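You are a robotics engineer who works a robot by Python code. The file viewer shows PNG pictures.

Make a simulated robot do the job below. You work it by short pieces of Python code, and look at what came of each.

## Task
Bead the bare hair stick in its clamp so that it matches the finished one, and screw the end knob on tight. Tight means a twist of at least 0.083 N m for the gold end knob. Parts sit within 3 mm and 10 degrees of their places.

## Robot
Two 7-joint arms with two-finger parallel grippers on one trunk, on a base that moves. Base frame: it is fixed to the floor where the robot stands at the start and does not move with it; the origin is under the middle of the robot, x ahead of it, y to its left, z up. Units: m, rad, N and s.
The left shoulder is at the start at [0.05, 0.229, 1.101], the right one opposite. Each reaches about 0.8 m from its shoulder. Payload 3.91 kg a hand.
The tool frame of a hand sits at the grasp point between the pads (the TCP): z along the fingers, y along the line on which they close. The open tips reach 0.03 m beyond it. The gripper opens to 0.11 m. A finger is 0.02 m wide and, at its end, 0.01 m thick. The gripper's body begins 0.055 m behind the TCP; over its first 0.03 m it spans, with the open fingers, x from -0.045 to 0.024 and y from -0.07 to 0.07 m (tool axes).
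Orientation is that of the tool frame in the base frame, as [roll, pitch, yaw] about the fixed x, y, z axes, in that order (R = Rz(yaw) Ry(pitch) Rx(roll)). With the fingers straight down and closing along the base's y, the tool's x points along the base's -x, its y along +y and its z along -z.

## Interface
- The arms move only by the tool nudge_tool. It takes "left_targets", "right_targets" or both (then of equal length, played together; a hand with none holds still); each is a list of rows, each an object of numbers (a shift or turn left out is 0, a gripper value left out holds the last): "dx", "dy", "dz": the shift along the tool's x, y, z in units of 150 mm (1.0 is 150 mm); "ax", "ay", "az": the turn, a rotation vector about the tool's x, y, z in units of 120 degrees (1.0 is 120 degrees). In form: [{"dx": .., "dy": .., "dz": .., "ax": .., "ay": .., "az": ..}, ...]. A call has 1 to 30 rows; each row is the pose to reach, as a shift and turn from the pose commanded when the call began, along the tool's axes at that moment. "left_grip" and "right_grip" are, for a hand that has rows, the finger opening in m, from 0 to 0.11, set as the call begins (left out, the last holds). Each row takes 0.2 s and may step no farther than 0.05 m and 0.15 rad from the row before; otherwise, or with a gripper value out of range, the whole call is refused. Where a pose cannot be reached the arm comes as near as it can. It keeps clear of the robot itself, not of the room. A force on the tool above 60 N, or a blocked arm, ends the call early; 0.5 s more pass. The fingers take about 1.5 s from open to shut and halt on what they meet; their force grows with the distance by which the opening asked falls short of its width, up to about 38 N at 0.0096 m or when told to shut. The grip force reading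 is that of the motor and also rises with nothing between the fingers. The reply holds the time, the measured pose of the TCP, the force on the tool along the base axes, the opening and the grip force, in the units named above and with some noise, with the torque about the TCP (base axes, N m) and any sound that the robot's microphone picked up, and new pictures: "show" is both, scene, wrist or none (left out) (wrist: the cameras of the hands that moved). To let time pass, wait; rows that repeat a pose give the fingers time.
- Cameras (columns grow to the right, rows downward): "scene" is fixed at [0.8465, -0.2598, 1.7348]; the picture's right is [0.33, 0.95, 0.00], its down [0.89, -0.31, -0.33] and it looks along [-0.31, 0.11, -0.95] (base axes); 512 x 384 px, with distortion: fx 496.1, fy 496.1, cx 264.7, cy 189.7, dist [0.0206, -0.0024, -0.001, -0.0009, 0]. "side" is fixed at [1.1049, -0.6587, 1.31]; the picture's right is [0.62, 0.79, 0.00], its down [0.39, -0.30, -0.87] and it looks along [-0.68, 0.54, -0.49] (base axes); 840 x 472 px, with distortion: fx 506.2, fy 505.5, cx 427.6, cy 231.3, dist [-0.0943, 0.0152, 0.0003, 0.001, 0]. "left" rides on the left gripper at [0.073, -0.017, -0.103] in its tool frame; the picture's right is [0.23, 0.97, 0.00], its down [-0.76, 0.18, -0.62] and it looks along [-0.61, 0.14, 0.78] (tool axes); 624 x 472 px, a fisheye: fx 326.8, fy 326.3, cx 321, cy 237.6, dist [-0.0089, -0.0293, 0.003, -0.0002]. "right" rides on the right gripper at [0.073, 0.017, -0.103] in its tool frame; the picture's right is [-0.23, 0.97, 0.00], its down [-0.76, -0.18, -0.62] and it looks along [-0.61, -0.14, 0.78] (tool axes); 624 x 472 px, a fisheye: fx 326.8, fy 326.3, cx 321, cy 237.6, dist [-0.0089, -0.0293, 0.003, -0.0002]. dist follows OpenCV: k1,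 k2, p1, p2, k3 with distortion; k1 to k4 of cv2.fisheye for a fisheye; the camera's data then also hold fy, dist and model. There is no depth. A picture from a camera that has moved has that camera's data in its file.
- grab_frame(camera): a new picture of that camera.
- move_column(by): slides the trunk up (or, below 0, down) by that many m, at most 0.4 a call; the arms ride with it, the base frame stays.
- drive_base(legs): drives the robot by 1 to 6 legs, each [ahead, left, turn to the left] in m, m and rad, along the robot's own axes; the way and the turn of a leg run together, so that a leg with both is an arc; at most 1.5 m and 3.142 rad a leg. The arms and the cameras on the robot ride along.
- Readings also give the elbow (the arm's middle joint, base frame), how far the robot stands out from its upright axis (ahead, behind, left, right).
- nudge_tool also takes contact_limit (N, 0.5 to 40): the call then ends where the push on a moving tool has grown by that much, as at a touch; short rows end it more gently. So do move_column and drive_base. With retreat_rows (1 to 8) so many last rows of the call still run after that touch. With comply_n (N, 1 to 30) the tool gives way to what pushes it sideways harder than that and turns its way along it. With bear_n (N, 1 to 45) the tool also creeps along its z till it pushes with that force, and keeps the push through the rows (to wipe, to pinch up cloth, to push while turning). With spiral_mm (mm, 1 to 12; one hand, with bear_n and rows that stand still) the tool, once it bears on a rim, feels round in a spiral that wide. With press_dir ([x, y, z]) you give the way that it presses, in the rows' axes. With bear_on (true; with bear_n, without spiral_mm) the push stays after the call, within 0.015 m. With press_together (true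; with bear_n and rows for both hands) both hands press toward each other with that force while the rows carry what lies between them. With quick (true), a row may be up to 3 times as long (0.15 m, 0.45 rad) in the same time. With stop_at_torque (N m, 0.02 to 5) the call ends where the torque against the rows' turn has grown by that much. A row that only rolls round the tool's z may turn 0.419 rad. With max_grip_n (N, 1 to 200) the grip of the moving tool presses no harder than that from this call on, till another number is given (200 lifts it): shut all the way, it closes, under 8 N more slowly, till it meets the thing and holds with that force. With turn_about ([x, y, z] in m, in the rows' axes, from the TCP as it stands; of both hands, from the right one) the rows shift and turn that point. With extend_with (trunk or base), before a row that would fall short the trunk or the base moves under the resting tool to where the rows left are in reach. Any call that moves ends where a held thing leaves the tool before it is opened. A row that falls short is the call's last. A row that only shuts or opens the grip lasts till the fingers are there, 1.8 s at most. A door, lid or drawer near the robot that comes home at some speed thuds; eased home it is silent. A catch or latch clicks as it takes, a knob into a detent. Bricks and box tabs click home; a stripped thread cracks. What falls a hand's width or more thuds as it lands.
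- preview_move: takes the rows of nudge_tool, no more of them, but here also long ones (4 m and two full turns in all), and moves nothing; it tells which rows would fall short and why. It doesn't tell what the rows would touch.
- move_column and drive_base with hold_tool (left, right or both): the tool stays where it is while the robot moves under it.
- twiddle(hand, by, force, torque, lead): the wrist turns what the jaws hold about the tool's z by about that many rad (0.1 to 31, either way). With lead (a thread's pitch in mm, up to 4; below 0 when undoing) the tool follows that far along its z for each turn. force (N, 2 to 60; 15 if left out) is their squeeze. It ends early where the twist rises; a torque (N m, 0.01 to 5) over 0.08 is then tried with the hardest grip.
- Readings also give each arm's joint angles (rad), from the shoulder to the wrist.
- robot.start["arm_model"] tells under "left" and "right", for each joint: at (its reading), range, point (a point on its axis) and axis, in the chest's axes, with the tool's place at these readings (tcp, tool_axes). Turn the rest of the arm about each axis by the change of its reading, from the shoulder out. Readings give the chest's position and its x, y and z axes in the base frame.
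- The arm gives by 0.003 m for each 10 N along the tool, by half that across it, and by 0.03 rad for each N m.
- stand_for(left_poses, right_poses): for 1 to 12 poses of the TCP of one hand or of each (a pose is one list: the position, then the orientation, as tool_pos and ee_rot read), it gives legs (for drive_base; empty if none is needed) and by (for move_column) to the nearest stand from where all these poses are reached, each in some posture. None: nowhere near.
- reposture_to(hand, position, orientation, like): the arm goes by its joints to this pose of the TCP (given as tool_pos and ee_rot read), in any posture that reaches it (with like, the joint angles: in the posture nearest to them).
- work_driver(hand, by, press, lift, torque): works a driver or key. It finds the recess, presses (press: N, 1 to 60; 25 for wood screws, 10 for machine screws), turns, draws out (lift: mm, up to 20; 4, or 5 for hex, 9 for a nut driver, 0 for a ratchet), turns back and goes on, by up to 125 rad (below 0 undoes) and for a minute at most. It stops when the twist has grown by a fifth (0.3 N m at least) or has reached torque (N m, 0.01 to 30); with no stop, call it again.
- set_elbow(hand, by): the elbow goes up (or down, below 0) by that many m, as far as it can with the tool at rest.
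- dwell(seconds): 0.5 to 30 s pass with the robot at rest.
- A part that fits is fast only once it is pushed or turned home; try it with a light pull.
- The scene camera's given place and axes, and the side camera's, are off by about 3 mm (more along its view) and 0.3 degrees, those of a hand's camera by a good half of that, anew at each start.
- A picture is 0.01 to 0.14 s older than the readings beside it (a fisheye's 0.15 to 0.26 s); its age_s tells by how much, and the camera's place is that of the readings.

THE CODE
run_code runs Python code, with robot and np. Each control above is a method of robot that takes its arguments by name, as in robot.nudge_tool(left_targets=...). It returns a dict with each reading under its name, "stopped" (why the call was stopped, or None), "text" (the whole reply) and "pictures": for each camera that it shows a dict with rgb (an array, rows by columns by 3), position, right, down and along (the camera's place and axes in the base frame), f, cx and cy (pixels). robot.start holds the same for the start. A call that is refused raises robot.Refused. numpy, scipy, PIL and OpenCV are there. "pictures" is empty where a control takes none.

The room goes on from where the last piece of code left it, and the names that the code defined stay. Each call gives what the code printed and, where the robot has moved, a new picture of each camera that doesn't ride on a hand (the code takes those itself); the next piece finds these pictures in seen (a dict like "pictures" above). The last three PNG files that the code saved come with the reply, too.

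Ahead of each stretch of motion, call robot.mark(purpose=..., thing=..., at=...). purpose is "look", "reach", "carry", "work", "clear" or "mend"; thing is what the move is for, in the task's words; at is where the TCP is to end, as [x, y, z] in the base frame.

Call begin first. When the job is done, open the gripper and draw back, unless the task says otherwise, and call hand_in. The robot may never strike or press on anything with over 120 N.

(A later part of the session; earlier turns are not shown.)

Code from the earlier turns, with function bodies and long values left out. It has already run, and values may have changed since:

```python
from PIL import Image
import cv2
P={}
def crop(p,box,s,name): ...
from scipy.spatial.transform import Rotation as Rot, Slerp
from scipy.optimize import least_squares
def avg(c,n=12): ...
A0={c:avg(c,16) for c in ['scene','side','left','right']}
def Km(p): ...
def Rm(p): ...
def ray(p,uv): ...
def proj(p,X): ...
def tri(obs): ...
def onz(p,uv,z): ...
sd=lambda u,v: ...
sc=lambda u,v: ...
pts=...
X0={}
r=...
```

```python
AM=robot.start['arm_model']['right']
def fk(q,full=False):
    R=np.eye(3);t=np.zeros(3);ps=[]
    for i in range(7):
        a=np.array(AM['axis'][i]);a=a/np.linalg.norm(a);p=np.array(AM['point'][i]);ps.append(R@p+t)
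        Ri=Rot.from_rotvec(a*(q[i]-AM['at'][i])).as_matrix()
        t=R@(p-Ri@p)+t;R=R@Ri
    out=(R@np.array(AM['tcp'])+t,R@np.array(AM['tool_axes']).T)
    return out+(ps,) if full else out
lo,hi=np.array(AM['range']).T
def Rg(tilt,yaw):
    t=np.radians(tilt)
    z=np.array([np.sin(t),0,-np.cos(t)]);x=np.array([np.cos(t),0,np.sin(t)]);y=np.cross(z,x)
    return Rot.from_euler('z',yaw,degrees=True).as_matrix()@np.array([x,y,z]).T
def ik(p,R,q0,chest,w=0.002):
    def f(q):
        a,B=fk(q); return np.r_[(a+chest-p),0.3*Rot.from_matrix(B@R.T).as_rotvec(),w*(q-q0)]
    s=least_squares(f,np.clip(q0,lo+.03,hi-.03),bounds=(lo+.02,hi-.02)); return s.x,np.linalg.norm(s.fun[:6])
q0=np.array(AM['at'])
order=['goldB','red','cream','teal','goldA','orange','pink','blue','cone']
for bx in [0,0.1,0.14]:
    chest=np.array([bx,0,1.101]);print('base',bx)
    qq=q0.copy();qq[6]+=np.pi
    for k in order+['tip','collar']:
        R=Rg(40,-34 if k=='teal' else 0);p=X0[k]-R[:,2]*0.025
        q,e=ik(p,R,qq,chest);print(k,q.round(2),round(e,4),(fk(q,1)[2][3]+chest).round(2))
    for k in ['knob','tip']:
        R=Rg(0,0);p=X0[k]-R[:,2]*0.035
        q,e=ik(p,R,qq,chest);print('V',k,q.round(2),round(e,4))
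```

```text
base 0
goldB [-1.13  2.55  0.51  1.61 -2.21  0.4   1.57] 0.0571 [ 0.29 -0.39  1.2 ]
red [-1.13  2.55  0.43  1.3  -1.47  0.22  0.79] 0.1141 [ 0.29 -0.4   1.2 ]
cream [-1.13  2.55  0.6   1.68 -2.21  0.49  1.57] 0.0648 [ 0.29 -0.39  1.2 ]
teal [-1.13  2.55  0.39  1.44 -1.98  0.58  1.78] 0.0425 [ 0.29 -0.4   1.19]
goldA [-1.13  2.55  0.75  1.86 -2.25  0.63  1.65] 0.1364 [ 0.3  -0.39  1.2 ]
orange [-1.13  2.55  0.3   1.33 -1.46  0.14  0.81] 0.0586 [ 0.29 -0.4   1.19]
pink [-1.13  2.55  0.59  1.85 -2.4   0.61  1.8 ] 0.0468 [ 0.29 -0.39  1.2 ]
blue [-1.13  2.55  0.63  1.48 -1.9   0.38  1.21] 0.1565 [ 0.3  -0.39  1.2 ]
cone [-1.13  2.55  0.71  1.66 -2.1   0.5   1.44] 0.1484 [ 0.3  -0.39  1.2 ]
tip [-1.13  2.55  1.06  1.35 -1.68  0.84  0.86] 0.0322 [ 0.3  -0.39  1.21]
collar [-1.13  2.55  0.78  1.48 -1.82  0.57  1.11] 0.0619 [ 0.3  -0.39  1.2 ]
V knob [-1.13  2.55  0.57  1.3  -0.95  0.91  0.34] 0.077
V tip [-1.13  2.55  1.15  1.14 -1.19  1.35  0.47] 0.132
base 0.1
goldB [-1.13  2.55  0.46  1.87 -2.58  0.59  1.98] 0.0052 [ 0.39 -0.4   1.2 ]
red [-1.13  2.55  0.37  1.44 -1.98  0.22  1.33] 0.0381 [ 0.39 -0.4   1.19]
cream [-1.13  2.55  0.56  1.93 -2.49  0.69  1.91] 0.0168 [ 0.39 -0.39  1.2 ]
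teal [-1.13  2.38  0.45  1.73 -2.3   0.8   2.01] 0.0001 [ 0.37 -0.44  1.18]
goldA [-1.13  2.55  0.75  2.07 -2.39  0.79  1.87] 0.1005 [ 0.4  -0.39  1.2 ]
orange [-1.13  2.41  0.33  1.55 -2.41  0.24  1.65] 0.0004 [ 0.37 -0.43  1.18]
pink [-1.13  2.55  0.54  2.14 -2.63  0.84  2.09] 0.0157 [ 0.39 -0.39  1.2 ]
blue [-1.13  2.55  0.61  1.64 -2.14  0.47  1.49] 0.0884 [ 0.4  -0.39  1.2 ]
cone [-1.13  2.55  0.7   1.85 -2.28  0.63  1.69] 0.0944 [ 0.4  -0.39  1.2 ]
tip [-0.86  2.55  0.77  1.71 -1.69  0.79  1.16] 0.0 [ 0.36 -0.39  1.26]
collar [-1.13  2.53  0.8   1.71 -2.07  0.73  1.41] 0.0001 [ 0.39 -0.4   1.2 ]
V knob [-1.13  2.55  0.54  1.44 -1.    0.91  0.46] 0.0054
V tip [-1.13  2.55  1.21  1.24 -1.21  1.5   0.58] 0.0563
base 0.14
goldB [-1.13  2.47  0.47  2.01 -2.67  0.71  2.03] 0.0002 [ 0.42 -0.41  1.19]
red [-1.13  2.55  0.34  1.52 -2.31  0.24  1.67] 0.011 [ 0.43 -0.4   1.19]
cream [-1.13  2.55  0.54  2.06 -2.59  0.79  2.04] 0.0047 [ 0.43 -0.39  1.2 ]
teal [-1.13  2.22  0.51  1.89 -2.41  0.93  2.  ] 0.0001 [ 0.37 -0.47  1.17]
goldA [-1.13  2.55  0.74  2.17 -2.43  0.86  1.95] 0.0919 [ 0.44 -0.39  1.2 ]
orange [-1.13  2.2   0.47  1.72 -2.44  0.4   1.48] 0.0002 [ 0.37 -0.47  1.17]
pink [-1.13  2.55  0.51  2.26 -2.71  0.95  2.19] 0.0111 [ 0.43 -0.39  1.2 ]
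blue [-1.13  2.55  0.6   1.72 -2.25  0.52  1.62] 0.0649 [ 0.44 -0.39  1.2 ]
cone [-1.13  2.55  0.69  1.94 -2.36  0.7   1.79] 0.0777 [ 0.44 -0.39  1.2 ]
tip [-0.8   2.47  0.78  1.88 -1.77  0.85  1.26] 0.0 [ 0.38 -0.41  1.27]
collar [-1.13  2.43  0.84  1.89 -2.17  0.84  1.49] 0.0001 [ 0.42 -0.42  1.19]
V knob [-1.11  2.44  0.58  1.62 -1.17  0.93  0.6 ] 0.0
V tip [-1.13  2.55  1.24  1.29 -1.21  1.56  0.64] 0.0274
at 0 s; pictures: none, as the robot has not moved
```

```python
def poses_all(tilt=40):
    L=[]
    for k in order+['tip','collar']:
        R=Rg(tilt,-34 if k=='teal' else 0);L.append((k,X0[k]-R[:,2]*0.025,R))
    for k in ['tip','collar']:
        R=Rg(tilt,-43);L.append((k+'-43',X0[k]-R[:,2]*0.025,R))
    for k in ['knob','tip']:
        R=Rg(0,0);L.append(('V'+k,X0[k]-R[:,2]*0.035,R))
    return L
qq=np.array([1.5,0.5,-1.2,1.5,-1.,1.,0.6])
for ch in [(0,0,1.101),(0.1,0,1.101),(0.16,0,1.101)]:
    chest=np.array(ch);print('base',ch)
    for k,p,R in poses_all():
        q,e=ik(p,R,qq,chest);print(k,q.round(2),round(e,4),(fk(q,1)[2][3]+chest).round(2))
qq=q0.copy();qq[6]+=np.pi
for ch in [(0.2,0.15,1.101),(0.2,0.12,1.0)]:
    chest=np.array(ch);print('base',ch)
    for k,p,R in poses_all():
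        q,e=ik(p,R,qq,chest);print(k,q.round(2),round(e,4),(fk(q,1)[2][3]+chest).round(2))
L=poses_all()
print(robot.stand_for(right_poses=[list(p)+list(Rot.from_matrix(R).as_euler('xyz')) for k,p,R in L if k in order+['tip','Vknob','Vtip']])['text'])
```

```text
base (0, 0, 1.101)
goldB [ 1.26  0.72 -1.53  1.4  -2.34  0.88  0.95] 0.0 [ 0.28 -0.42  1.03]
red [ 1.35  0.3  -1.62  0.26 -1.47  0.64 -0.06] 0.0003 [ 0.34 -0.3   1.03]
cream [ 1.28  0.66 -1.55  1.45 -2.38  0.96  1.05] 0.0 [ 0.3  -0.4   1.03]
teal [ 1.33  0.79 -1.61  1.24 -2.36  1.05  1.34] 0.0 [ 0.28 -0.43  1.05]
goldA [ 1.33  0.36 -1.66  1.38 -2.45  1.08  1.3 ] 0.0 [ 0.34 -0.32  1.03]
orange [ 1.34  0.75 -1.63  1.   -1.87  0.63  0.42] 0.0 [ 0.28 -0.43  1.05]
pink [ 1.18  0.75 -1.5   1.72 -2.53  1.09  1.19] 0.0001 [ 0.27 -0.42  1.01]
blue [ 1.38  0.08 -1.77  0.29 -1.63  0.65  0.33] 0.0002 [ 0.35 -0.24  1.04]
cone [ 1.4   0.28 -1.75  0.96 -2.18  0.82  1.01] 0.0 [ 0.35 -0.29  1.05]
tip [ 1.74  0.53 -1.65  1.18 -1.89  1.09  0.74] 0.0 [ 0.32 -0.37  1.15]
collar [ 1.53  0.54 -1.66  1.18 -2.06  0.93  0.84] 0.0 [ 0.33 -0.37  1.09]
tip-43 [ 1.81  0.16 -1.9   0.79 -1.89  1.4   1.41] 0.0 [ 0.35 -0.26  1.17]
collar-43 [ 1.63  0.17 -1.93  0.8  -2.    1.27  1.53] 0.0 [ 0.36 -0.26  1.11]
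Vknob [ 1.48  0.46 -1.72  0.69 -1.48  1.39  0.23] 0.0001 [ 0.34 -0.35  1.07]
Vtip [ 1.77  0.03 -1.63  0.13 -1.5   1.66  0.1 ] 0.0546 [ 0.35 -0.22  1.16]
base (0.1, 0, 1.101)
goldB [ 1.1   0.95 -1.43  1.86 -2.53  1.04  1.14] 0.0001 [ 0.33 -0.47  1.01]
red [ 1.29  0.83 -1.55  1.27 -2.13  0.74  0.69] 0.0 [ 0.37 -0.44  1.04]
cream [ 1.14  0.86 -1.46  1.89 -2.56  1.14  1.22] 0.0001 [ 0.35 -0.45  1.01]
teal [ 1.18  1.07 -1.48  1.73 -2.52  1.21  1.49] 0.0001 [ 0.3  -0.49  1.04]
goldA [ 1.23  0.5  -1.62  1.81 -2.62  1.33  1.48] 0.0001 [ 0.42 -0.36  1.01]
orange [ 1.16  1.08 -1.45  1.55 -2.22  0.75  0.74] 0.0 [ 0.3  -0.49  1.04]
pink [ 1.05  0.91 -1.47  2.11 -2.69  1.26  1.35] 0.0001 [ 0.33 -0.46  1.  ]
blue [ 1.32  0.56 -1.6   1.28 -2.32  0.89  1.  ] 0.0 [ 0.41 -0.38  1.03]
cone [ 1.28  0.53 -1.59  1.54 -2.49  1.1   1.26] 0.0 [ 0.42 -0.37  1.02]
tip [ 1.67  0.78 -1.5   1.71 -2.05  1.29  0.98] 0.0 [ 0.38 -0.43  1.13]
collar [ 1.42  0.79 -1.51  1.71 -2.28  1.15  1.07] 0.0 [ 0.38 -0.43  1.07]
tip-43 [ 1.83  0.46 -1.75  1.46 -2.02  1.64  1.71] 0.0 [ 0.43 -0.35  1.17]
collar-43 [ 1.6   0.46 -1.76  1.47 -2.21  1.55  1.82] 0.0 [ 0.44 -0.35  1.11]
Vknob [ 1.49  0.84 -1.7   1.42 -1.6   1.38  0.59] 0.0 [ 0.37 -0.45  1.08]
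Vtip [ 1.83  0.35 -1.66  0.8  -1.39  1.74  0.45] 0.0 [ 0.44 -0.32  1.17]
base (0.16, 0, 1.101)
goldB [ 1.01  1.06 -1.41  2.08 -2.63  1.11  1.24] 0.0001 [ 0.35 -0.49  1.01]
red [ 1.18  1.   -1.45  1.58 -2.29  0.82  0.83] 0.0 [ 0.38 -0.48  1.03]
cream [ 1.06  0.96 -1.45  2.12 -2.65  1.24  1.32] 0.0001 [ 0.38 -0.47  1.01]
teal [ 1.1   1.21 -1.46  1.97 -2.58  1.26  1.58] 0.0001 [ 0.32 -0.51  1.05]
goldA [ 1.18  0.54 -1.63  2.02 -2.69  1.47  1.58] 0.0001 [ 0.47 -0.37  0.99]
orange [ 1.07  1.24 -1.41  1.8  -2.34  0.77  0.87] 0.0001 [ 0.32 -0.52  1.05]
pink [ 0.97  0.98 -1.49  2.31 -2.79  1.36  1.44] 0.0001 [ 0.37 -0.48  1.  ]
blue [ 1.23  0.71 -1.52  1.59 -2.46  1.03  1.13] 0.0 [ 0.44 -0.42  1.02]
cone [ 1.21  0.62 -1.56  1.8  -2.59  1.24  1.36] 0.0001 [ 0.46 -0.39  1.01]
tip [ 1.64  0.89 -1.43  1.97 -2.07  1.39  1.09] 0.0 [ 0.42 -0.46  1.12]
collar [ 1.35  0.9  -1.46  1.97 -2.35  1.25  1.17] 0.0 [ 0.41 -0.46  1.06]
tip-43 [ 1.82  0.57 -1.68  1.74 -2.03  1.78  1.84] 0.0 [ 0.47 -0.38  1.17]
collar-43 [ 1.56  0.57 -1.7   1.75 -2.25  1.69  1.93] 0.0 [ 0.48 -0.38  1.1 ]
Vknob [ 1.44  1.   -1.65  1.71 -1.67  1.39  0.72] 0.0 [ 0.39 -0.48  1.08]
Vtip [ 1.85  0.56 -1.62  1.24 -1.38  1.74  0.69] 0.0 [ 0.47 -0.38  1.17]
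base (0.2, 0.15, 1.101)
goldB [-0.19  1.2  -0.06  2.06 -2.4   0.92  0.61] 0.0001 [ 0.25 -0.37  0.98]
red [-1.13  2.07  0.44  1.46 -1.64  0.21  0.54] 0.0001 [ 0.4  -0.35  1.15]
cream [-1.09  1.77  0.55  2.17 -2.61  0.71  1.33] 0.0001 [ 0.32 -0.38  1.12]
teal [-0.21  1.3  -0.    1.83 -2.49  1.01  1.06] 0.0001 [ 0.25 -0.38  1.02]
goldA [-1.13  2.46  0.44  2.3  -2.81  0.96  2.19] 0.0001 [ 0.48 -0.27  1.19]
orange [-0.    1.24 -0.11  1.6  -1.96  0.78  0.08] 0.0001 [ 0.27 -0.37  1.  ]
pink [-0.5   1.17  0.08  2.36 -2.64  1.01  0.84] 0.0001 [ 0.21 -0.36  0.99]
blue [-1.13  2.32  0.45  1.7  -2.44  0.4   1.61] 0.0002 [ 0.46 -0.3   1.18]
cone [-1.13  2.34  0.5   2.01 -2.65  0.68  1.87] 0.0001 [ 0.46 -0.3   1.18]
tip [-0.49  1.94  0.54  2.03 -1.77  0.91  0.83] 0.0 [ 0.32 -0.36  1.2 ]
collar [-0.86  1.91  0.58  2.04 -2.16  0.74  1.07] 0.0001 [ 0.35 -0.37  1.16]
tip-43 [-0.64  2.34  0.6   1.97 -1.81  1.25  1.78] 0.0 [ 0.4  -0.29  1.27]
collar-43 [-0.98  2.3   0.65  1.98 -2.12  1.21  2.  ] 0.0001 [ 0.44 -0.3   1.21]
Vknob [-0.9   2.03  0.4   1.65 -1.29  1.01  0.28] 0.0 [ 0.38 -0.35  1.18]
Vtip [-0.76  2.39  0.65  1.38 -0.96  1.42  0.31] 0.0 [ 0.42 -0.28  1.26]
base (0.2, 0.12, 1.0)
goldB [-0.56  1.64  0.39  2.22 -2.18  0.9   0.92] 0.0001 [ 0.28 -0.42  1.01]
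red [-0.83  2.    0.48  1.63 -1.64  0.52  0.52] 0.0 [ 0.36 -0.39  1.08]
cream [-0.68  1.77  0.5   2.31 -2.23  0.93  1.14] 0.0001 [ 0.31 -0.41  1.04]
teal [-0.05  1.79 -0.21  1.99 -2.19  0.95  1.33] 0.0001 [ 0.27 -0.41  1.06]
goldA [-1.07  2.26  0.85  2.41 -2.36  1.14  1.76] 0.0001 [ 0.44 -0.34  1.09]
orange [-0.51  1.6   0.37  1.78 -1.78  0.76  0.32] 0.0 [ 0.27 -0.42  1.  ]
pink [-0.12  1.66 -0.09  2.49 -2.33  1.01  1.18] 0.0099 [ 0.27 -0.42  1.02]
blue [-1.    2.19  0.71  1.83 -2.03  0.68  1.13] 0.0001 [ 0.42 -0.35  1.09]
cone [-1.03  2.21  0.8   2.11 -2.23  0.9   1.46] 0.0001 [ 0.43 -0.35  1.09]
tip [-0.35  2.11  0.63  1.94 -1.48  1.03  0.76] 0.0 [ 0.32 -0.37  1.15]
collar [-0.58  2.01  0.59  2.07 -1.84  0.89  0.97] 0.0 [ 0.34 -0.39  1.11]
tip-43 [-0.43  2.51  0.59  1.85 -1.5   1.28  1.62] 0.0 [ 0.37 -0.28  1.23]
collar-43 [-0.7   2.42  0.63  1.98 -1.81  1.25  1.88] 0.0 [ 0.42 -0.31  1.17]
Vknob [-0.64  2.04  0.42  1.74 -1.24  1.26  0.36] 0.0 [ 0.35 -0.38  1.11]
Vtip [-0.67  2.52  0.72  1.21 -0.86  1.64  0.3 ] 0.0 [ 0.42 -0.28  1.19]
legs: [[0.225, 0.0, 0.0]]
by: 0.0
at 0 s; pictures: scene, side
```

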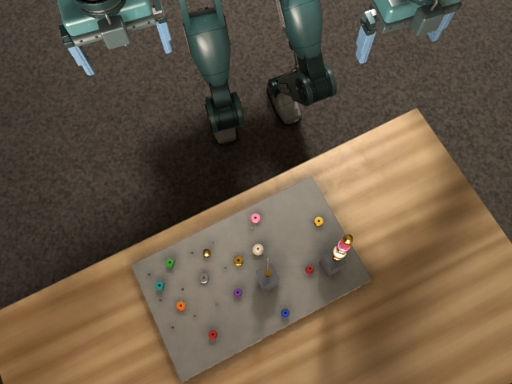

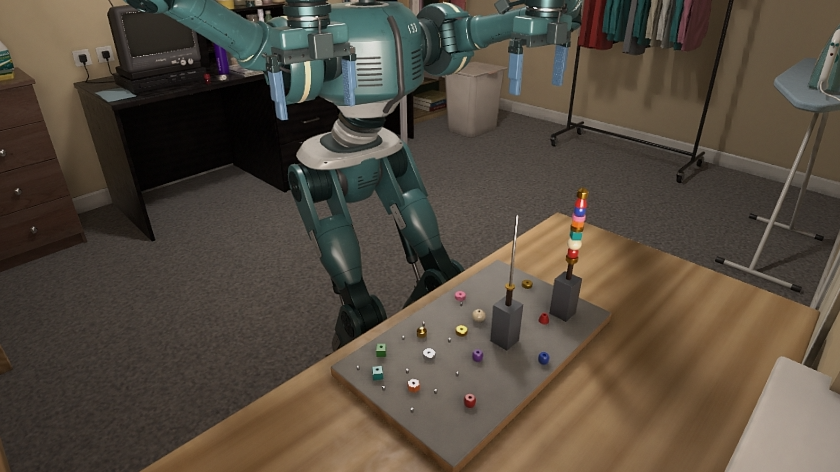

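```python
chest=np.array([0.14,0,1.101]);TILT=40
pA=np.array([0.635,-0.25,1.03]);RA=Rg(TILT,0)
qA,e=ik(pA,RA,np.array([1.5,0.7,-1.3,1.5,-1.5,1.,0.8]),chest);print(qA,e)
for s in np.linspace(0,1,11):
    a,B,ps=fk(q0+(qA-q0)*s,1);print(round(s,1),a+chest,B[:,2],ps[3]+chest,ps[5]+chest)
print(onz(A0['right'],(370,125),0.03), onz(A0['scene'],(228,143),0.0),onz(A0['scene'],(293,124),0.0))
```

```text
[ 1.6239  1.0913 -1.3686  2.1247 -2.0175  1.4079  1.0402] 2.3535089633447323e-05
0.0 [ 0.5068 -0.3108  1.1074] [ 0.0006 -0.0001 -1.    ] [ 0.2564 -0.4761  1.2771] [ 0.5067 -0.3108  1.2974]
0.1 [ 0.504  -0.362   1.1017] [ 0.088  -0.0044 -0.9961] [ 0.2214 -0.4967  1.2553] [ 0.4873 -0.3611  1.2909]
0.2 [ 0.5007 -0.4003  1.0867] [ 0.1575  0.0022 -0.9875] [ 0.1965 -0.5136  1.2252] [ 0.4707 -0.4007  1.2743]
0.3 [ 0.5017 -0.4233  1.0649] [ 0.2149  0.0175 -0.9765] [ 0.1837 -0.5264  1.1904] [ 0.4609 -0.4266  1.2504]
0.4 [ 0.5101 -0.4301  1.0406] [ 0.2651  0.0373 -0.9635] [ 0.1839 -0.5348  1.1549] [ 0.4598 -0.4372  1.2237]
0.5 [ 0.5264 -0.4216  1.0188] [ 0.3125  0.0559 -0.9483] [ 0.1964 -0.5388  1.1229] [ 0.467  -0.4322  1.199 ]
0.6 [ 0.5486 -0.3999  1.0036] [ 0.3615  0.0678 -0.9299] [ 0.2194 -0.5382  1.0981] [ 0.4799 -0.4128  1.1803]
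0.7 [ 0.5736 -0.3681  0.9975] [ 0.4163  0.0689 -0.9066] [ 0.25   -0.5333  1.0834] [ 0.4945 -0.3811  1.1697]
0.8 [ 0.598  -0.3299  1.0007] [ 0.4806  0.0572 -0.8751] [ 0.2846 -0.5242  1.0809] [ 0.5067 -0.3407  1.167 ]
0.9 [ 0.6189 -0.2892  1.0123] [ 0.5564  0.0333 -0.8302] [ 0.3193 -0.5112  1.0911] [ 0.5133 -0.2956  1.1701]
1.0 [ 0.635 -0.25   1.03 ] [ 0.6428  0.     -0.7661] [ 0.35   -0.4949  1.1135] [ 0.5129 -0.25    1.1756]
[ 0.7247 -0.2024  0.03  ] [ 0.0573 -0.1362  0.    ] [0.0626 0.1262 0.    ]
at 0 s; pictures: none, as the robot has not moved
```

```python
pA=np.array([0.625,-0.25,1.02])
qA,e=ik(pA,RA,np.array([1.5,0.7,-1.3,1.5,-1.5,1.,0.8]),chest)
robot.mark(purpose='reach',thing='gold disc bead',at=[0.647,-0.247,0.817])
r=robot.drive_base(legs=[[0.14,0,0]]);print(r['text'])
V={}
V['d']=avg('right',8)
if not r['stopped']:
    r=robot.reposture_to(hand='right',position=list(pA),orientation=list(Rot.from_matrix(RA).as_euler('xyz')),like=list(qA));print(r['text'])
    V['A']=avg('right',8)
    crop(V['A'],(0,0,624,472),2,'a.png')
    print({k:v for k,v in V['A'].items() if not k.startswith('rgb')})
```

```text
t: 1.6
left_tool_pos: [0.6203, 0.086, 1.1042]
left_ee_rot: [-3.141, -0.001, 3.141]
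left_wrist_force: [0.0, 0.0, -0.4]
left_moment: [0.0, 0.04, -0.01]
left_finger_gap: 0.11
left_grasp_force: 0.2
left_joint angles: [1.854, 0.379, -1.358, 1.4, -1.354, 1.92, -2.054]
left_elbow: [0.4732, 0.3271, 1.1873]
right_tool_pos: [0.5065, -0.3103, 1.1074]
right_ee_rot: [3.141, -0.001, 3.14]
right_wrist_force: [0.1, 0.3, 1.4]
right_moment: [0.02, 0.0, -0.02]
right_finger_gap: 0.1098
right_grasp_force: 0.1
right_joint angles: [-0.274, 2.183, 0.614, 1.925, -0.927, 1.599, -2.503]
right_elbow: [0.2566, -0.4791, 1.2782]
trunk travel left (down, up): [-0.321, 0.182]
robot x, y, heading: [0.1412, -0.0002, 0.001]
stands out: [0.526, 0.295, 0.393, 0.551]
chest position: [0.1401, -0.001, 1.1019]
chest axes: [[1.0, 0.0, -0.0004], [0.0, 1.0, 0.0], [0.0004, 0.0, 1.0]]
t: 6.0
left_tool_pos: [0.6206, 0.0861, 1.1046]
left_ee_rot: [-3.141, 0.001, 3.141]
left_wrist_force: [0.1, 0.5, 0.8]
left_moment: [0.02, -0.01, -0.01]
left_finger_gap: 0.11
left_grasp_force: 0.0
left_joint angles: [1.85, 0.379, -1.354, 1.4, -1.356, 1.922, -2.054]
left_elbow: [0.4735, 0.327, 1.1866]
right_tool_pos: [0.6266, -0.2505, 1.0195]
right_ee_rot: [3.141, -0.697, 0.001]
right_wrist_force: [0.0, 0.1, -0.6]
right_moment: [0.02, 0.03, -0.01]
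right_finger_gap: 0.1098
right_grasp_force: 0.0
right_joint angles: [1.623, 1.117, -1.401, 2.169, -2.033, 1.391, 1.07]
right_elbow: [0.3447, -0.499, 1.1126]
trunk travel left (down, up): [-0.321, 0.182]
robot x, y, heading: [0.1426, 0.0007, 0.0]
stands out: [0.526, 0.295, 0.393, 0.562]
chest position: [0.1404, -0.001, 1.1024]
chest axes: [[1.0, 0.0, 0.0], [0.0, 1.0, 0.0], [0.0, 0.0, 1.0]]
{'position': array([ 0.6139, -0.2654,  1.1452]), 'right': array([-0.1747, -0.9739, -0.1449]), 'down': array([-0.984 ,  0.1776, -0.0073]), 'along': array([ 0.0328,  0.1413, -0.9894]), 'f': 326.8, 'cx': 321.0, 'cy': 237.6, 'fy': 326.3, 'dist': array([-0.0089, -0.0293,  0.003 , -0.0002]), 'model': 'fisheye', 'age_s': 0.179}
at 6 s; pictures: scene, side, a.png
```

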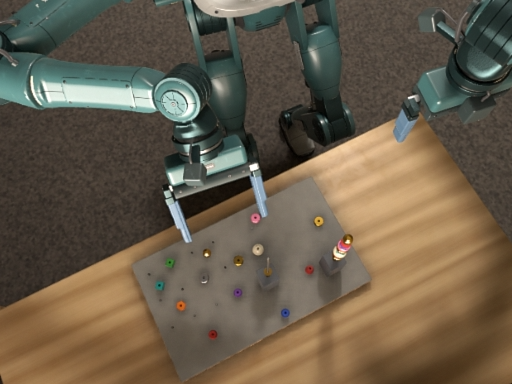

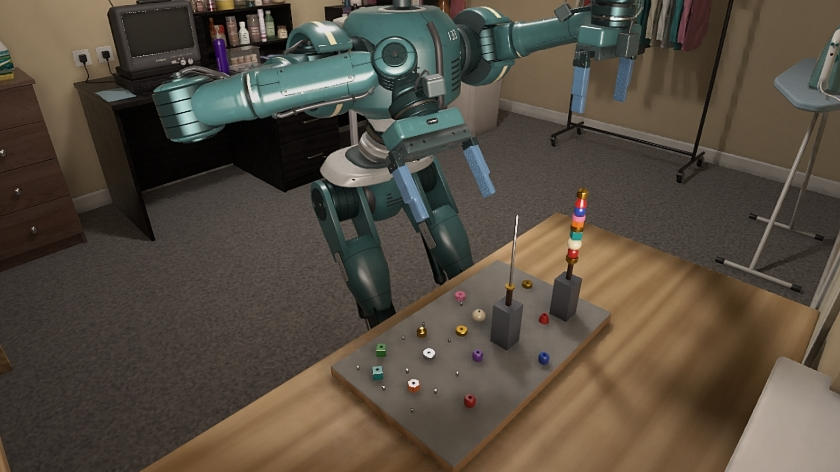

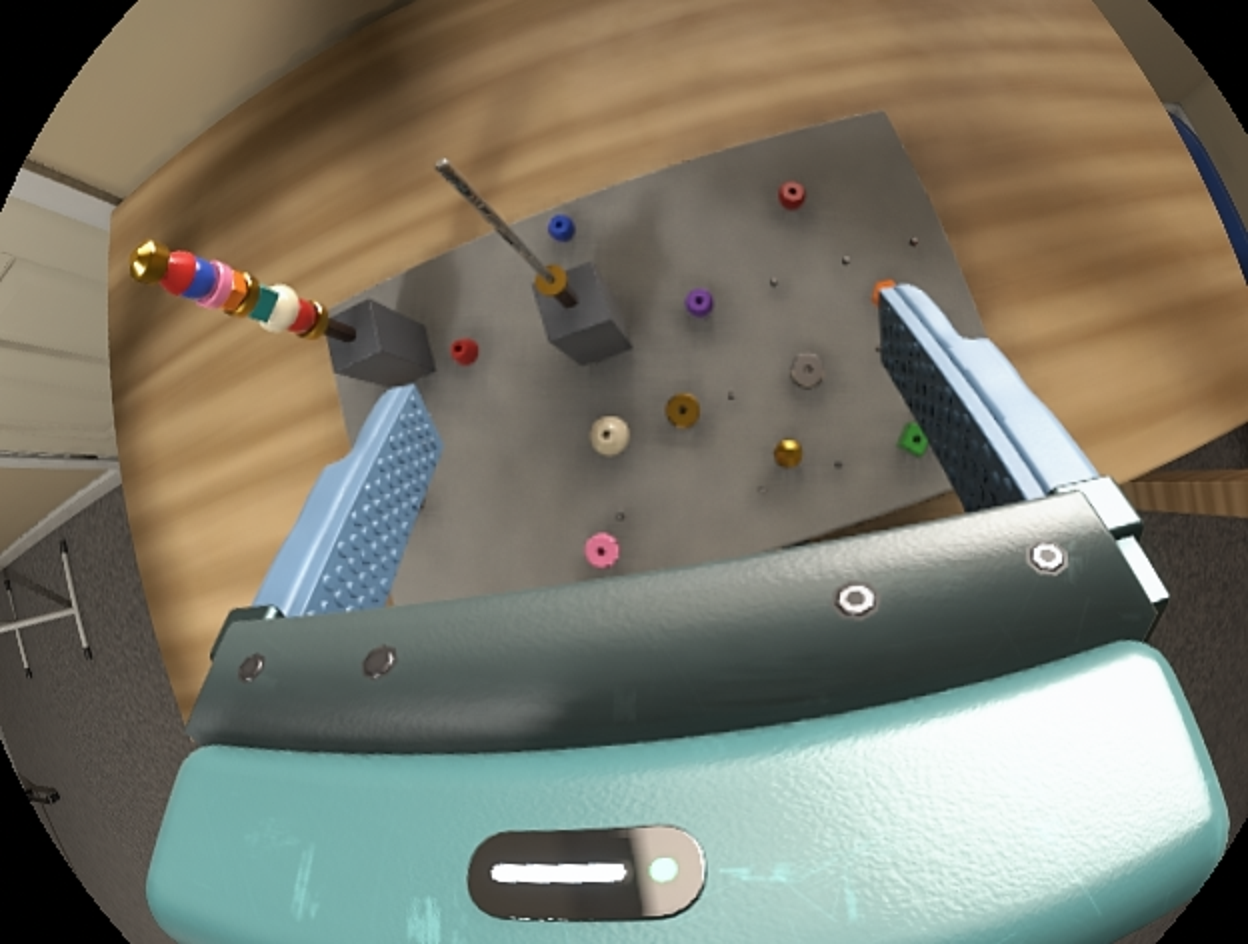

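```python
crop(V['A'],(55,100,195,200),9,'a.png')
crop(V['A'],(200,60,480,300),5,'b.png')
crop(V['d'],(250,80,530,300),5,'c.png')
print({k:v for k,v in V['d'].items() if not k.startswith('rgb')})
```

```text
{'position': array([ 0.4343, -0.2927,  1.2106]), 'right': array([ 0.2275,  0.9737, -0.001 ]), 'down': array([ 0.7612, -0.1772,  0.6238]), 'along': array([ 0.6073, -0.1426, -0.7815]), 'f': 326.8, 'cx': 321.0, 'cy': 237.6, 'fy': 326.3, 'dist': array([-0.0089, -0.0293,  0.003 , -0.0002]), 'model': 'fisheye', 'age_s': 0.184}
at 6 s; pictures: a.png, b.png, c.png
```

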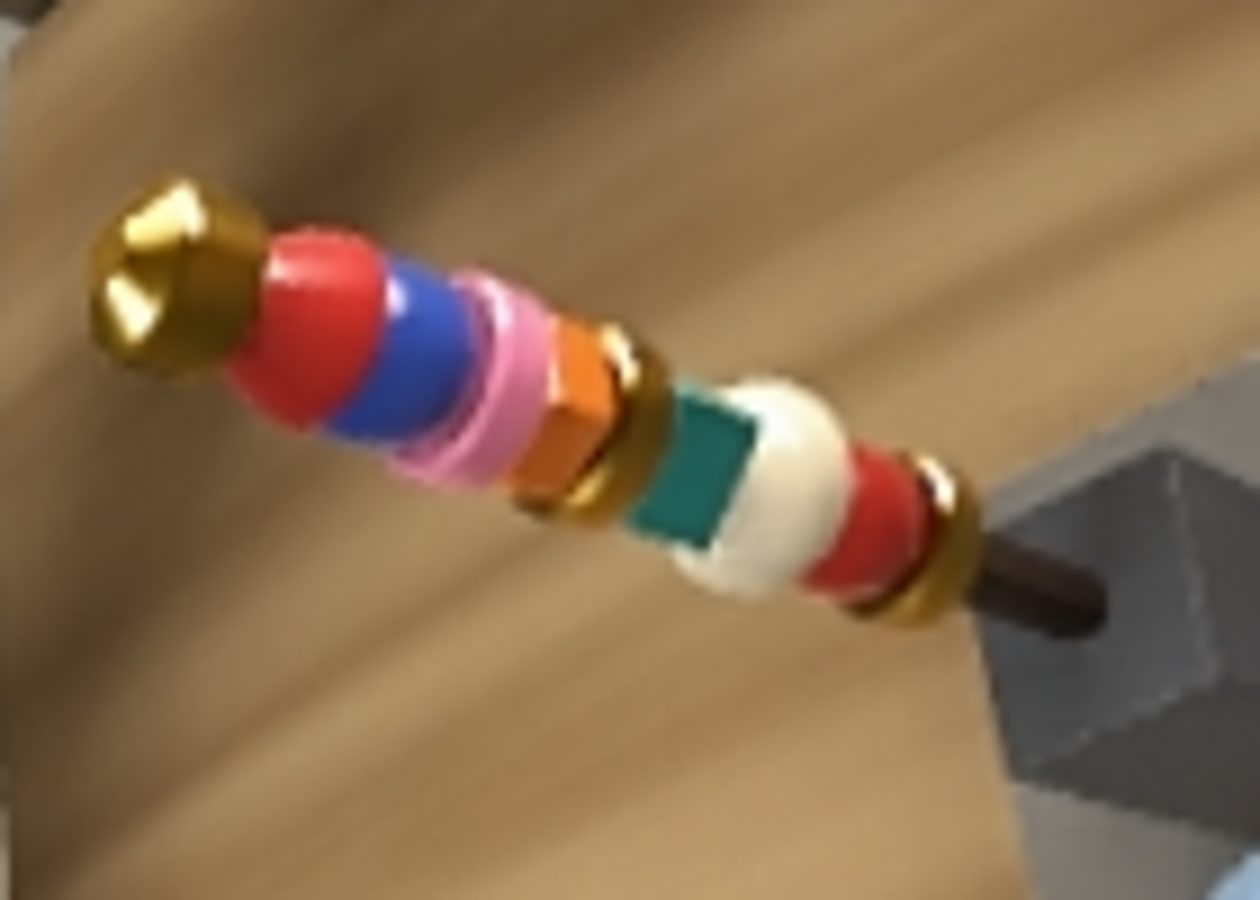

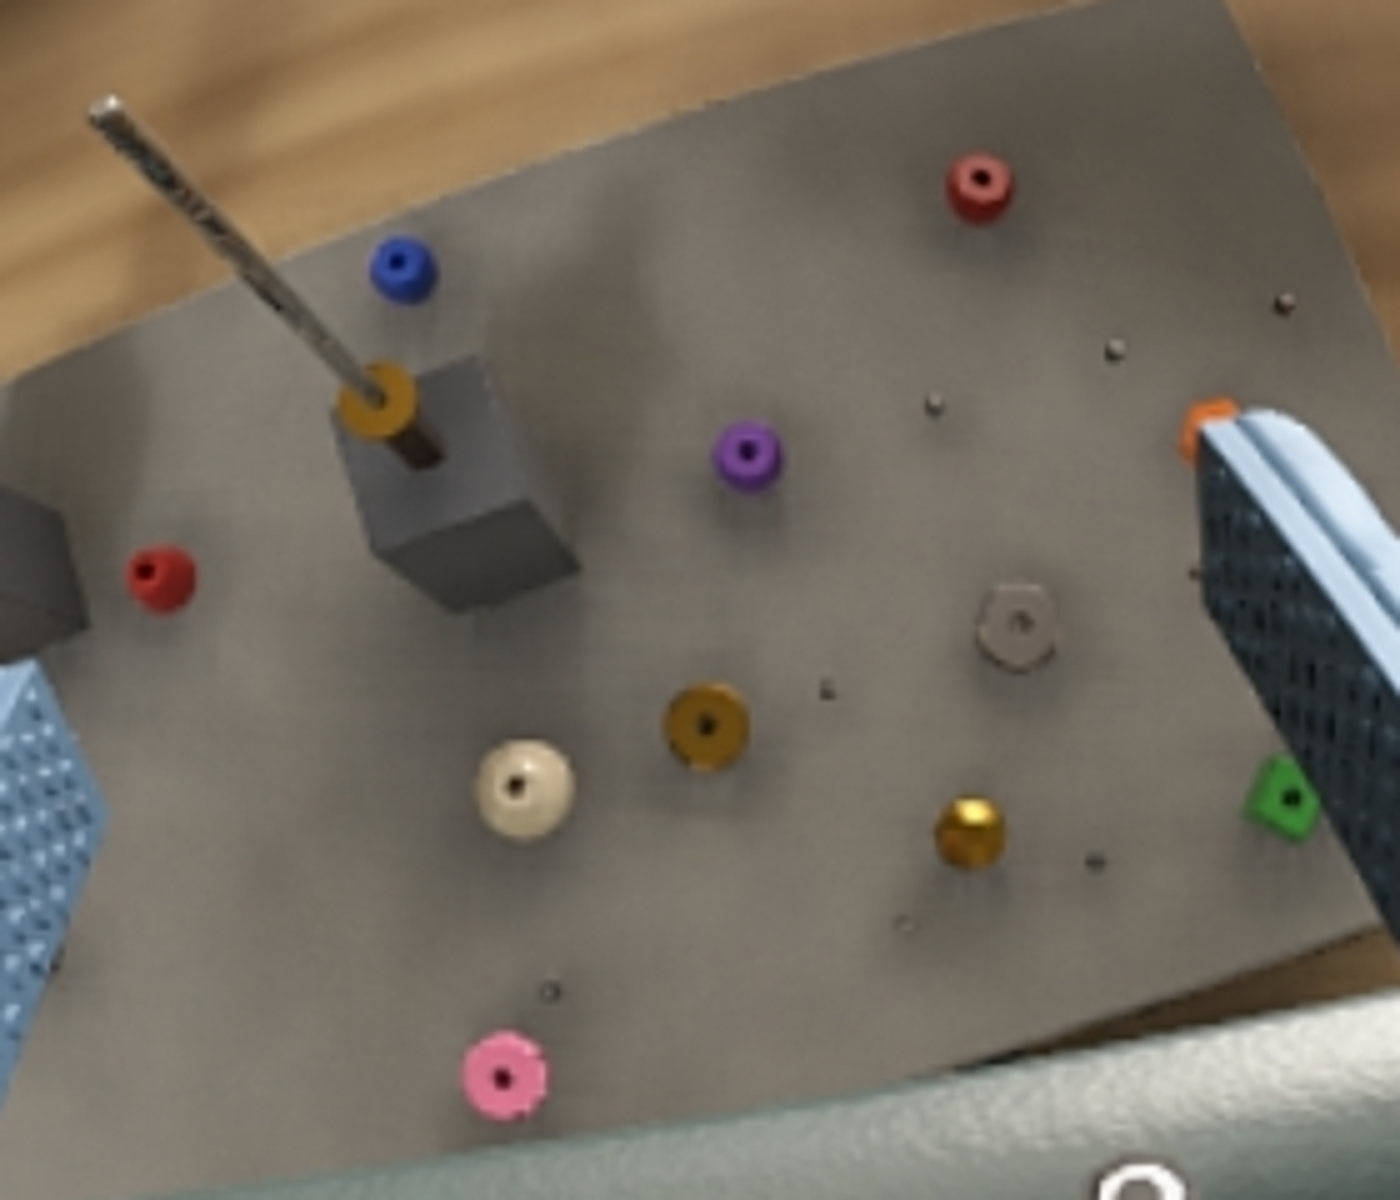

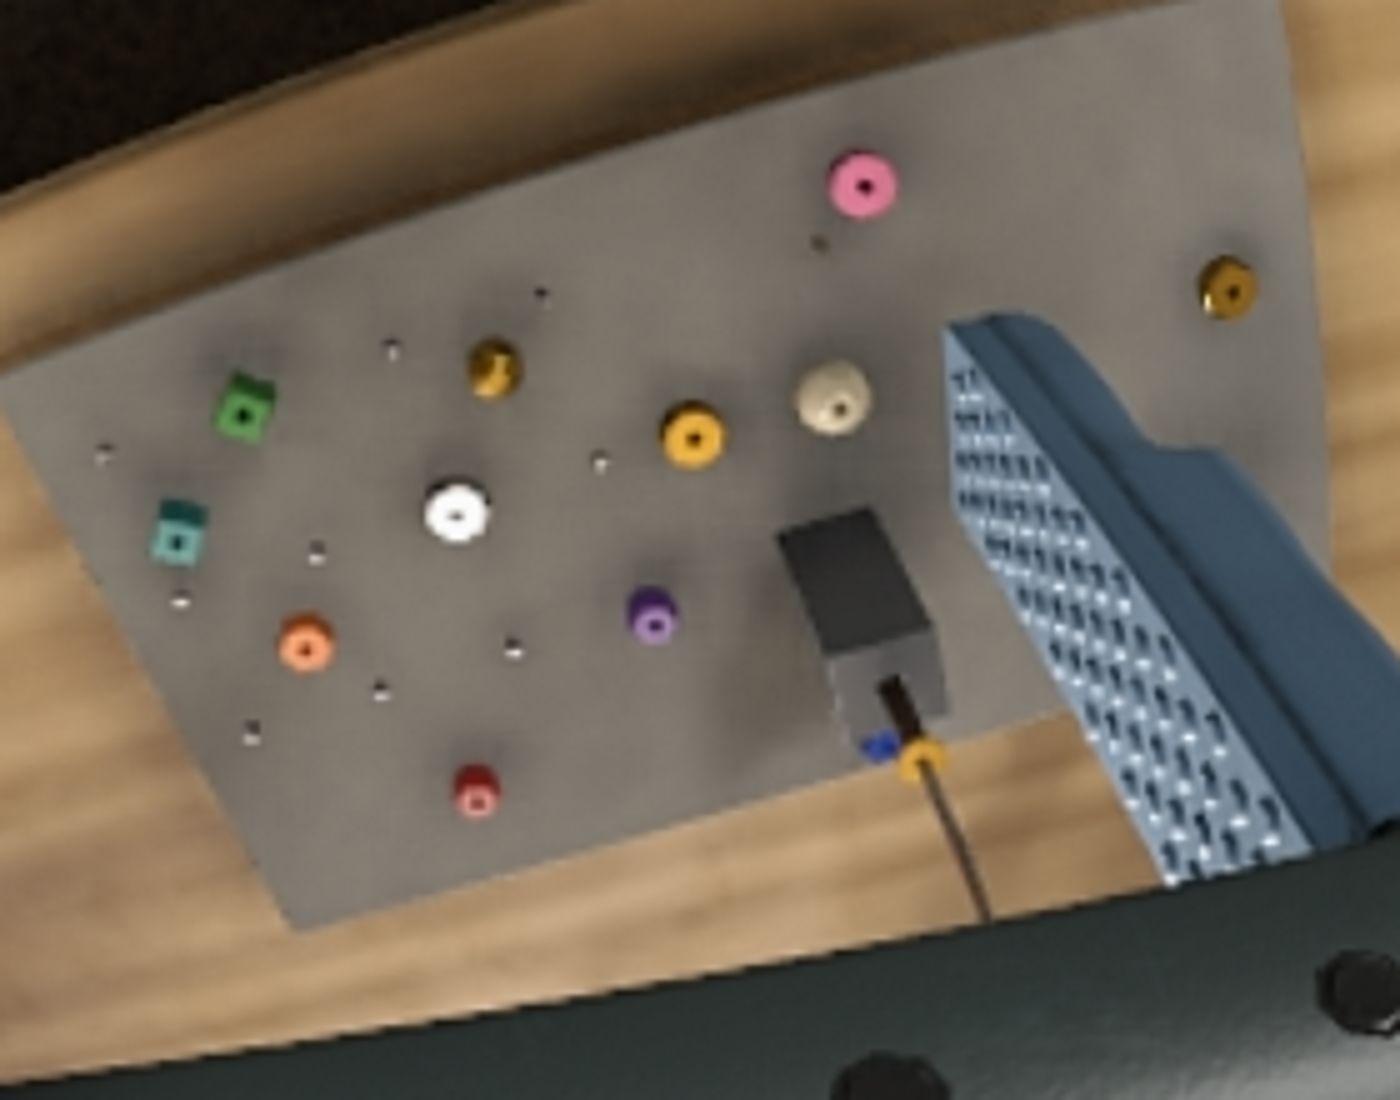

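```python
V['scene']=A0['scene'];V['side']=A0['side'];V['s']=A0['right']
def cv(x0,y0,s): return lambda u,v:(x0+(u+.5)/s-.5,y0+(v+.5)/s-.5)
def dark(p,uv,r):
    im=p['rgbf'].max(2);uv=np.array(uv,float)
    for it in range(5):
        x0,y0=np.round(uv).astype(int);n=int(r+3)
        yy,xx=np.mgrid[y0-n:y0+n+1,x0-n:x0+n+1];w=im[y0-n:y0+n+1,x0-n:x0+n+1]
        d=np.hypot(xx-uv[0],yy-uv[1]);bg=np.percentile(w[(d>r-.5)&(d<r+.7)],30);mn=w[d<r].min()
        ww=np.clip((bg-w)/(bg-mn+1e-6)-0.2,0,0.6)*np.clip(r+.5-d,0,1)
        if ww.sum()<=0:break
        uv=np.array([(ww*xx).sum(),(ww*yy).sum()])/ww.sum()
    return uv
OBS=[]
holes=['pink','goldA','cream','goldB','cone','blue','purple','silver','green','teal','orange','red']
def add(v,k,uv,sig=0.3,r=None):
    global OBS
    if r:
        u2=dark(V[v],uv,r)
        if np.linalg.norm(u2-np.array(uv))<max(0.6,r/3): uv=u2
    OBS=[o for o in OBS if not(o[0]==v and o[1]==k)]+[(v,k,np.array(uv,float),sig)]
for k,(a,b) in pts.items():
    if k in holes: add('scene',k,sc(*a),.3,2);add('side',k,sd(*b),.3,2)
    elif k in['tip','collar','knob','knobF']: add('scene',k,sc(*a),.6);add('side',k,sd(*b),.6)
f=cv(500,180,10);add('side','tip',f(174,352),.4);add('side','collar',f(102,1060),.4)
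f=cv(200,60,5)
for k,uv in dict(red=(981,178),blue=(397,262),purple=(748,451),cone=(146,571),silver=(1021,622),goldB=(707,725),cream=(516,785),green=(1291,798),pink=(502,1078)).items(): add('A',k,f(*uv),.3,3)
add('A','tip',f(106,110),.5);add('A','collar',f(377,399),.4);add('A','knob',f(971,833),.5);add('A','knobF',cv(55,100,9)(178,277),1)
add('A','cl1',f(579,571),.5);add('side','cl1',cv(360,270,7)(913,494),.5)
add('A','c4',(884/2,112/2),.7);add('side','c4',sd(535,1190),.7);add('scene','c4',sc(313,1085),.7)
f=cv(250,80,5)
for k,uv in dict(red=(477,803),purple=(655,625),goldB=(694,438),cream=(840,409),green=(243,414),pink=(865,186),teal=(177,541),orange=(305,649),goldA=(1233,291)).items(): add('d',k,f(*uv),.3,2.3)
add('d','collar',f(922,760),.5);add('d','knob',f(495,368),.5);add('d','cl1',f(777,535),.5);add('d','c4',f(297,932),.7)
f=cv(270,170,6)
for k,uv in dict(purple=(716,593),goldB=(765,423),cream=(916,397),green=(305,410),pink=(956,182),teal=(231,522),orange=(360,615),cone=(1166,513)).items(): add('s',k,f(*uv),.3,2)
X=dict(X0)
def corr(p,d):
    q=dict(p);R=Rm(p);U,_,Wt=np.linalg.svd(R);R=U@Wt
    q['position']=p['position']+R@d[:3];R=R@Rot.from_rotvec(d[3:]).as_matrix()
    q['right'],q['down'],q['along']=R.T;return q
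def BA(verbose=True):
    global X,VC,MOUNT
    ks=sorted({o[1] for o in OBS if sum(o2[1]==o[1] for o2 in OBS)>1});vs=sorted({o[0] for o in OBS})
    for k in ks:
        if k not in X: X[k]=tri([(V[o[0]],o[2]) for o in OBS if o[1]==k])[0]
    by={v:[o for o in OBS if o[0]==v and o[1] in ks] for v in vs}
    def un(x): return x[:6],dict(zip(vs,x[6:6+6*len(vs)].reshape(-1,6))),dict(zip(ks,x[6+6*len(vs):].reshape(-1,3)))
    def f(x):
        m,dv,P=un(x);res=[m/np.r_[[.0012]*3,[.002]*3]]
        for v in vs:
            fx=v in('scene','side')
            res.append(dv[v]/(np.r_[.003,.003,.005,[.005]*3] if fx else np.r_[[.0003]*3,[.001]*3]))
            q=corr(V[v],dv[v]+(0 if fx else m))
            if by[v]: res.append(((proj(q,[P[o[1]] for o in by[v]]).reshape(-1,2)-[o[2] for o in by[v]])/np.array([o[3] for o in by[v]])[:,None]).ravel())
        return np.concatenate(res)
    x0=np.r_[np.zeros(6+6*len(vs)),np.concatenate([X[k] for k in ks])]
    s=least_squares(f,x0,x_scale=1e-3,loss='soft_l1',f_scale=2)
    m,dv,P=un(s.x);sm,_,sP=un(np.sqrt(np.diag(np.linalg.inv(s.jac.T@s.jac))))
    X.update(P);MOUNT=m;VC={v:corr(V[v],dv[v]+(0 if v in('scene','side') else m)) for v in vs}
    print('rms',np.sqrt(np.mean(s.fun**2)),'mount',m*1e3,sm*1e3)
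    if verbose:
        for v in vs: print(v,(dv[v]*1e3).round(2),[(o[1],(proj(VC[v],X[o[1]])-o[2]).round(1)) for o in by[v] if np.abs(proj(VC[v],X[o[1]])-o[2]).max()>2*o[3]])
        for k in ks: print(k,X[k],(sP[k]*1e3).round(2))
BA()
```

```text
rms 0.5292169560667376 mount [ 0.1728  0.4586 -0.2507  1.2664  1.6846 -1.6704] [0.6655 0.7661 1.0928 1.4817 1.4769 1.8786]
A [-0.   -0.02  0.08  0.18  0.72 -2.54] []
d [ 0.1   0.02 -0.15  0.16  0.33  1.05] []
s [-0.08  0.02  0.05 -0.04 -0.64  0.26] []
scene [0.2  2.94 1.05 2.69 6.04 6.  ] []
side [-3.75  0.86  2.76 -3.27  1.2  -1.28] []
blue [ 0.7805 -0.1926  0.7943] [1.16 0.63 1.82]
c4 [ 0.8301 -0.4077  0.7776] [1.4  0.93 2.01]
cl1 [ 0.6992 -0.2209  0.781 ] [0.98 0.63 2.04]
collar [ 0.7127 -0.2041  0.8838] [0.95 0.57 1.63]
cone [ 0.7192 -0.1202  0.7934] [1.03 0.77 1.92]
cream [ 0.6511 -0.2011  0.7978] [0.78 0.51 1.87]
goldA [ 0.6361 -0.069   0.7877] [0.9  0.98 2.07]
goldB [ 0.6576 -0.2437  0.7884] [0.78 0.43 1.87]
green [ 0.6195 -0.3681  0.7941] [0.71 0.51 1.81]
knob [ 0.6241 -0.2965  0.7874] [0.77 0.52 2.06]
knobF [ 0.7255 -0.0812  0.9993] [1.17 1.19 1.56]
orange [ 0.7033 -0.3711  0.7904] [0.92 0.54 1.84]
pink [ 0.5881 -0.1851  0.788 ] [0.66 0.56 1.91]
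purple [ 0.7158 -0.2639  0.7944] [0.93 0.44 1.83]
red [ 0.7723 -0.3303  0.7945] [1.09 0.53 1.77]
silver [ 0.6678 -0.3165  0.7888] [0.82 0.47 1.87]
teal [ 0.6547 -0.398   0.7941] [0.82 0.58 1.83]
tip [ 0.7122 -0.2049  0.998 ] [0.98 0.66 1.36]
at 6 s; pictures: none, as the robot has not moved
```

```python
from scipy.ndimage import gaussian_filter1d
CMD=[pA.copy(),RA.copy()];LAST=r;LOG=[]
def meas(r=None):
    r=r or LAST; return np.array(r['right_tool_pos']),Rot.from_euler('xyz',r['right_ee_rot']).as_matrix()
def rows_of(ps,Rs):
    out=[]
    for p,R in zip(ps,Rs):
        d=CMD[1].T@(p-CMD[0])/0.15;a=Rot.from_matrix(CMD[1].T@R).as_rotvec()/np.radians(120)
        out.append(dict(zip(['dx','dy','dz','ax','ay','az'],map(float,np.r_[d,a]))))
    return out
def plan(wps,step=0.04,blend=0.012,nmin=2,ease=True):
    W=[(CMD[0],CMD[1])]+[(np.array(p,float),R) for p,R in wps]
    s=np.r_[0,np.cumsum([max(np.linalg.norm(b[0]-a[0]),Rot.from_matrix(a[1].T@b[1]).magnitude()*0.3,1e-5) for a,b in zip(W,W[1:])])]
    S=np.linspace(0,s[-1],600);D=np.array([np.r_[w[0],Rot.from_matrix(CMD[1].T@w[1]).as_rotvec()] for w in W])
    Q=np.array([np.interp(S,s,D[:,i]) for i in range(6)]).T
    if len(W)>2:
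        E=np.vstack([2*Q[0]-Q[:0:-1],Q,2*Q[-1]-Q[-2::-1]]);Q=gaussian_filter1d(E,blend/S[1],axis=0)[599:1199]
    L=s[-1]
    for n in range(nmin,31):
        w=np.minimum(1,np.minimum(np.arange(n)+.6,n-np.arange(n)-.4)/3) if ease else np.ones(n)
        w=w/w.sum()*L
        if w.max()<=step:break
    u=np.cumsum(w);Z=np.array([np.interp(u,S,Q[:,i]) for i in range(6)]).T
    return Z[:,:3],[CMD[1]@Rot.from_rotvec(z[3:]).as_matrix() for z in Z]
def report(r):
    p,R=meas(r)
    print('t',r['t'],'stop:',r['stopped'],'| pos',p,'err mm',((p-CMD[0])*1e3).round(1),'rot',(Rot.from_matrix(R@CMD[1].T).as_rotvec()*1e3).round(0),'F',r['right_wrist_force'],'gap',r['right_finger_gap'],'gF',r['right_grasp_force'],'chest',r['chest position'][2])
    ex={k:v for k,v in r.items() if k not in robot.start}
    if ex: print(ex)
def go(wps,grip=None,step=0.04,blend=0.012,nmin=2,ease=True,hold=0,**kw):
    global LAST
    ps,Rs=plan(wps,step,blend,nmin,ease);rows=rows_of(ps,Rs);rows+=[rows[-1]]*hold
    if grip is not None: kw['right_grip']=grip
    r=robot.nudge_tool(right_targets=rows,**kw);LAST=r
    CMD[0],CMD[1]=ps[-1].copy(),Rs[-1].copy()
    report(r)
    if r['stopped']: CMD[0],CMD[1]=meas(r)
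    LOG.append((CMD[0].copy(),CMD[1].copy(),r))
    return r
def snap(n):
    V[n]=avg('right',8);V[n]['tcp']=meas();V[n]['cmd']=(CMD[0].copy(),CMD[1].copy());return V[n]
FW=0.0125;DN=0.0294;ZB=0.780
def tcp_for(xy,zc,yaw):
    a=np.radians(yaw);return np.array([xy[0]-FW*np.cos(a),xy[1]-FW*np.sin(a),zc+DN])
robot.mark(purpose='reach',thing='gold disc bead',at=list(tcp_for(X['goldB'],ZB+.001,0)))
r=go([(tcp_for(X['goldB'],ZB+.04,0),RA)],grip=0.028)
snap('B');crop(V['B'],(0,0,624,472),2,'a.png')
S=avg('side',8);crop(S,(380,230,560,380),7,'b.png')
```

```text
t 8.0 stop: None | pos [ 0.6449 -0.2451  0.8486] err mm [-0.2 -1.4 -0.8] rot [-3. -3. -1.] F [-0.3, 0.3, 0.2] gap 0.0282 gF 0.0 chest 1.102
{"right joints allow a turn about the tool's z of": [2.618, -4.712]}
at 8 s; pictures: scene, side, a.png, b.png
```

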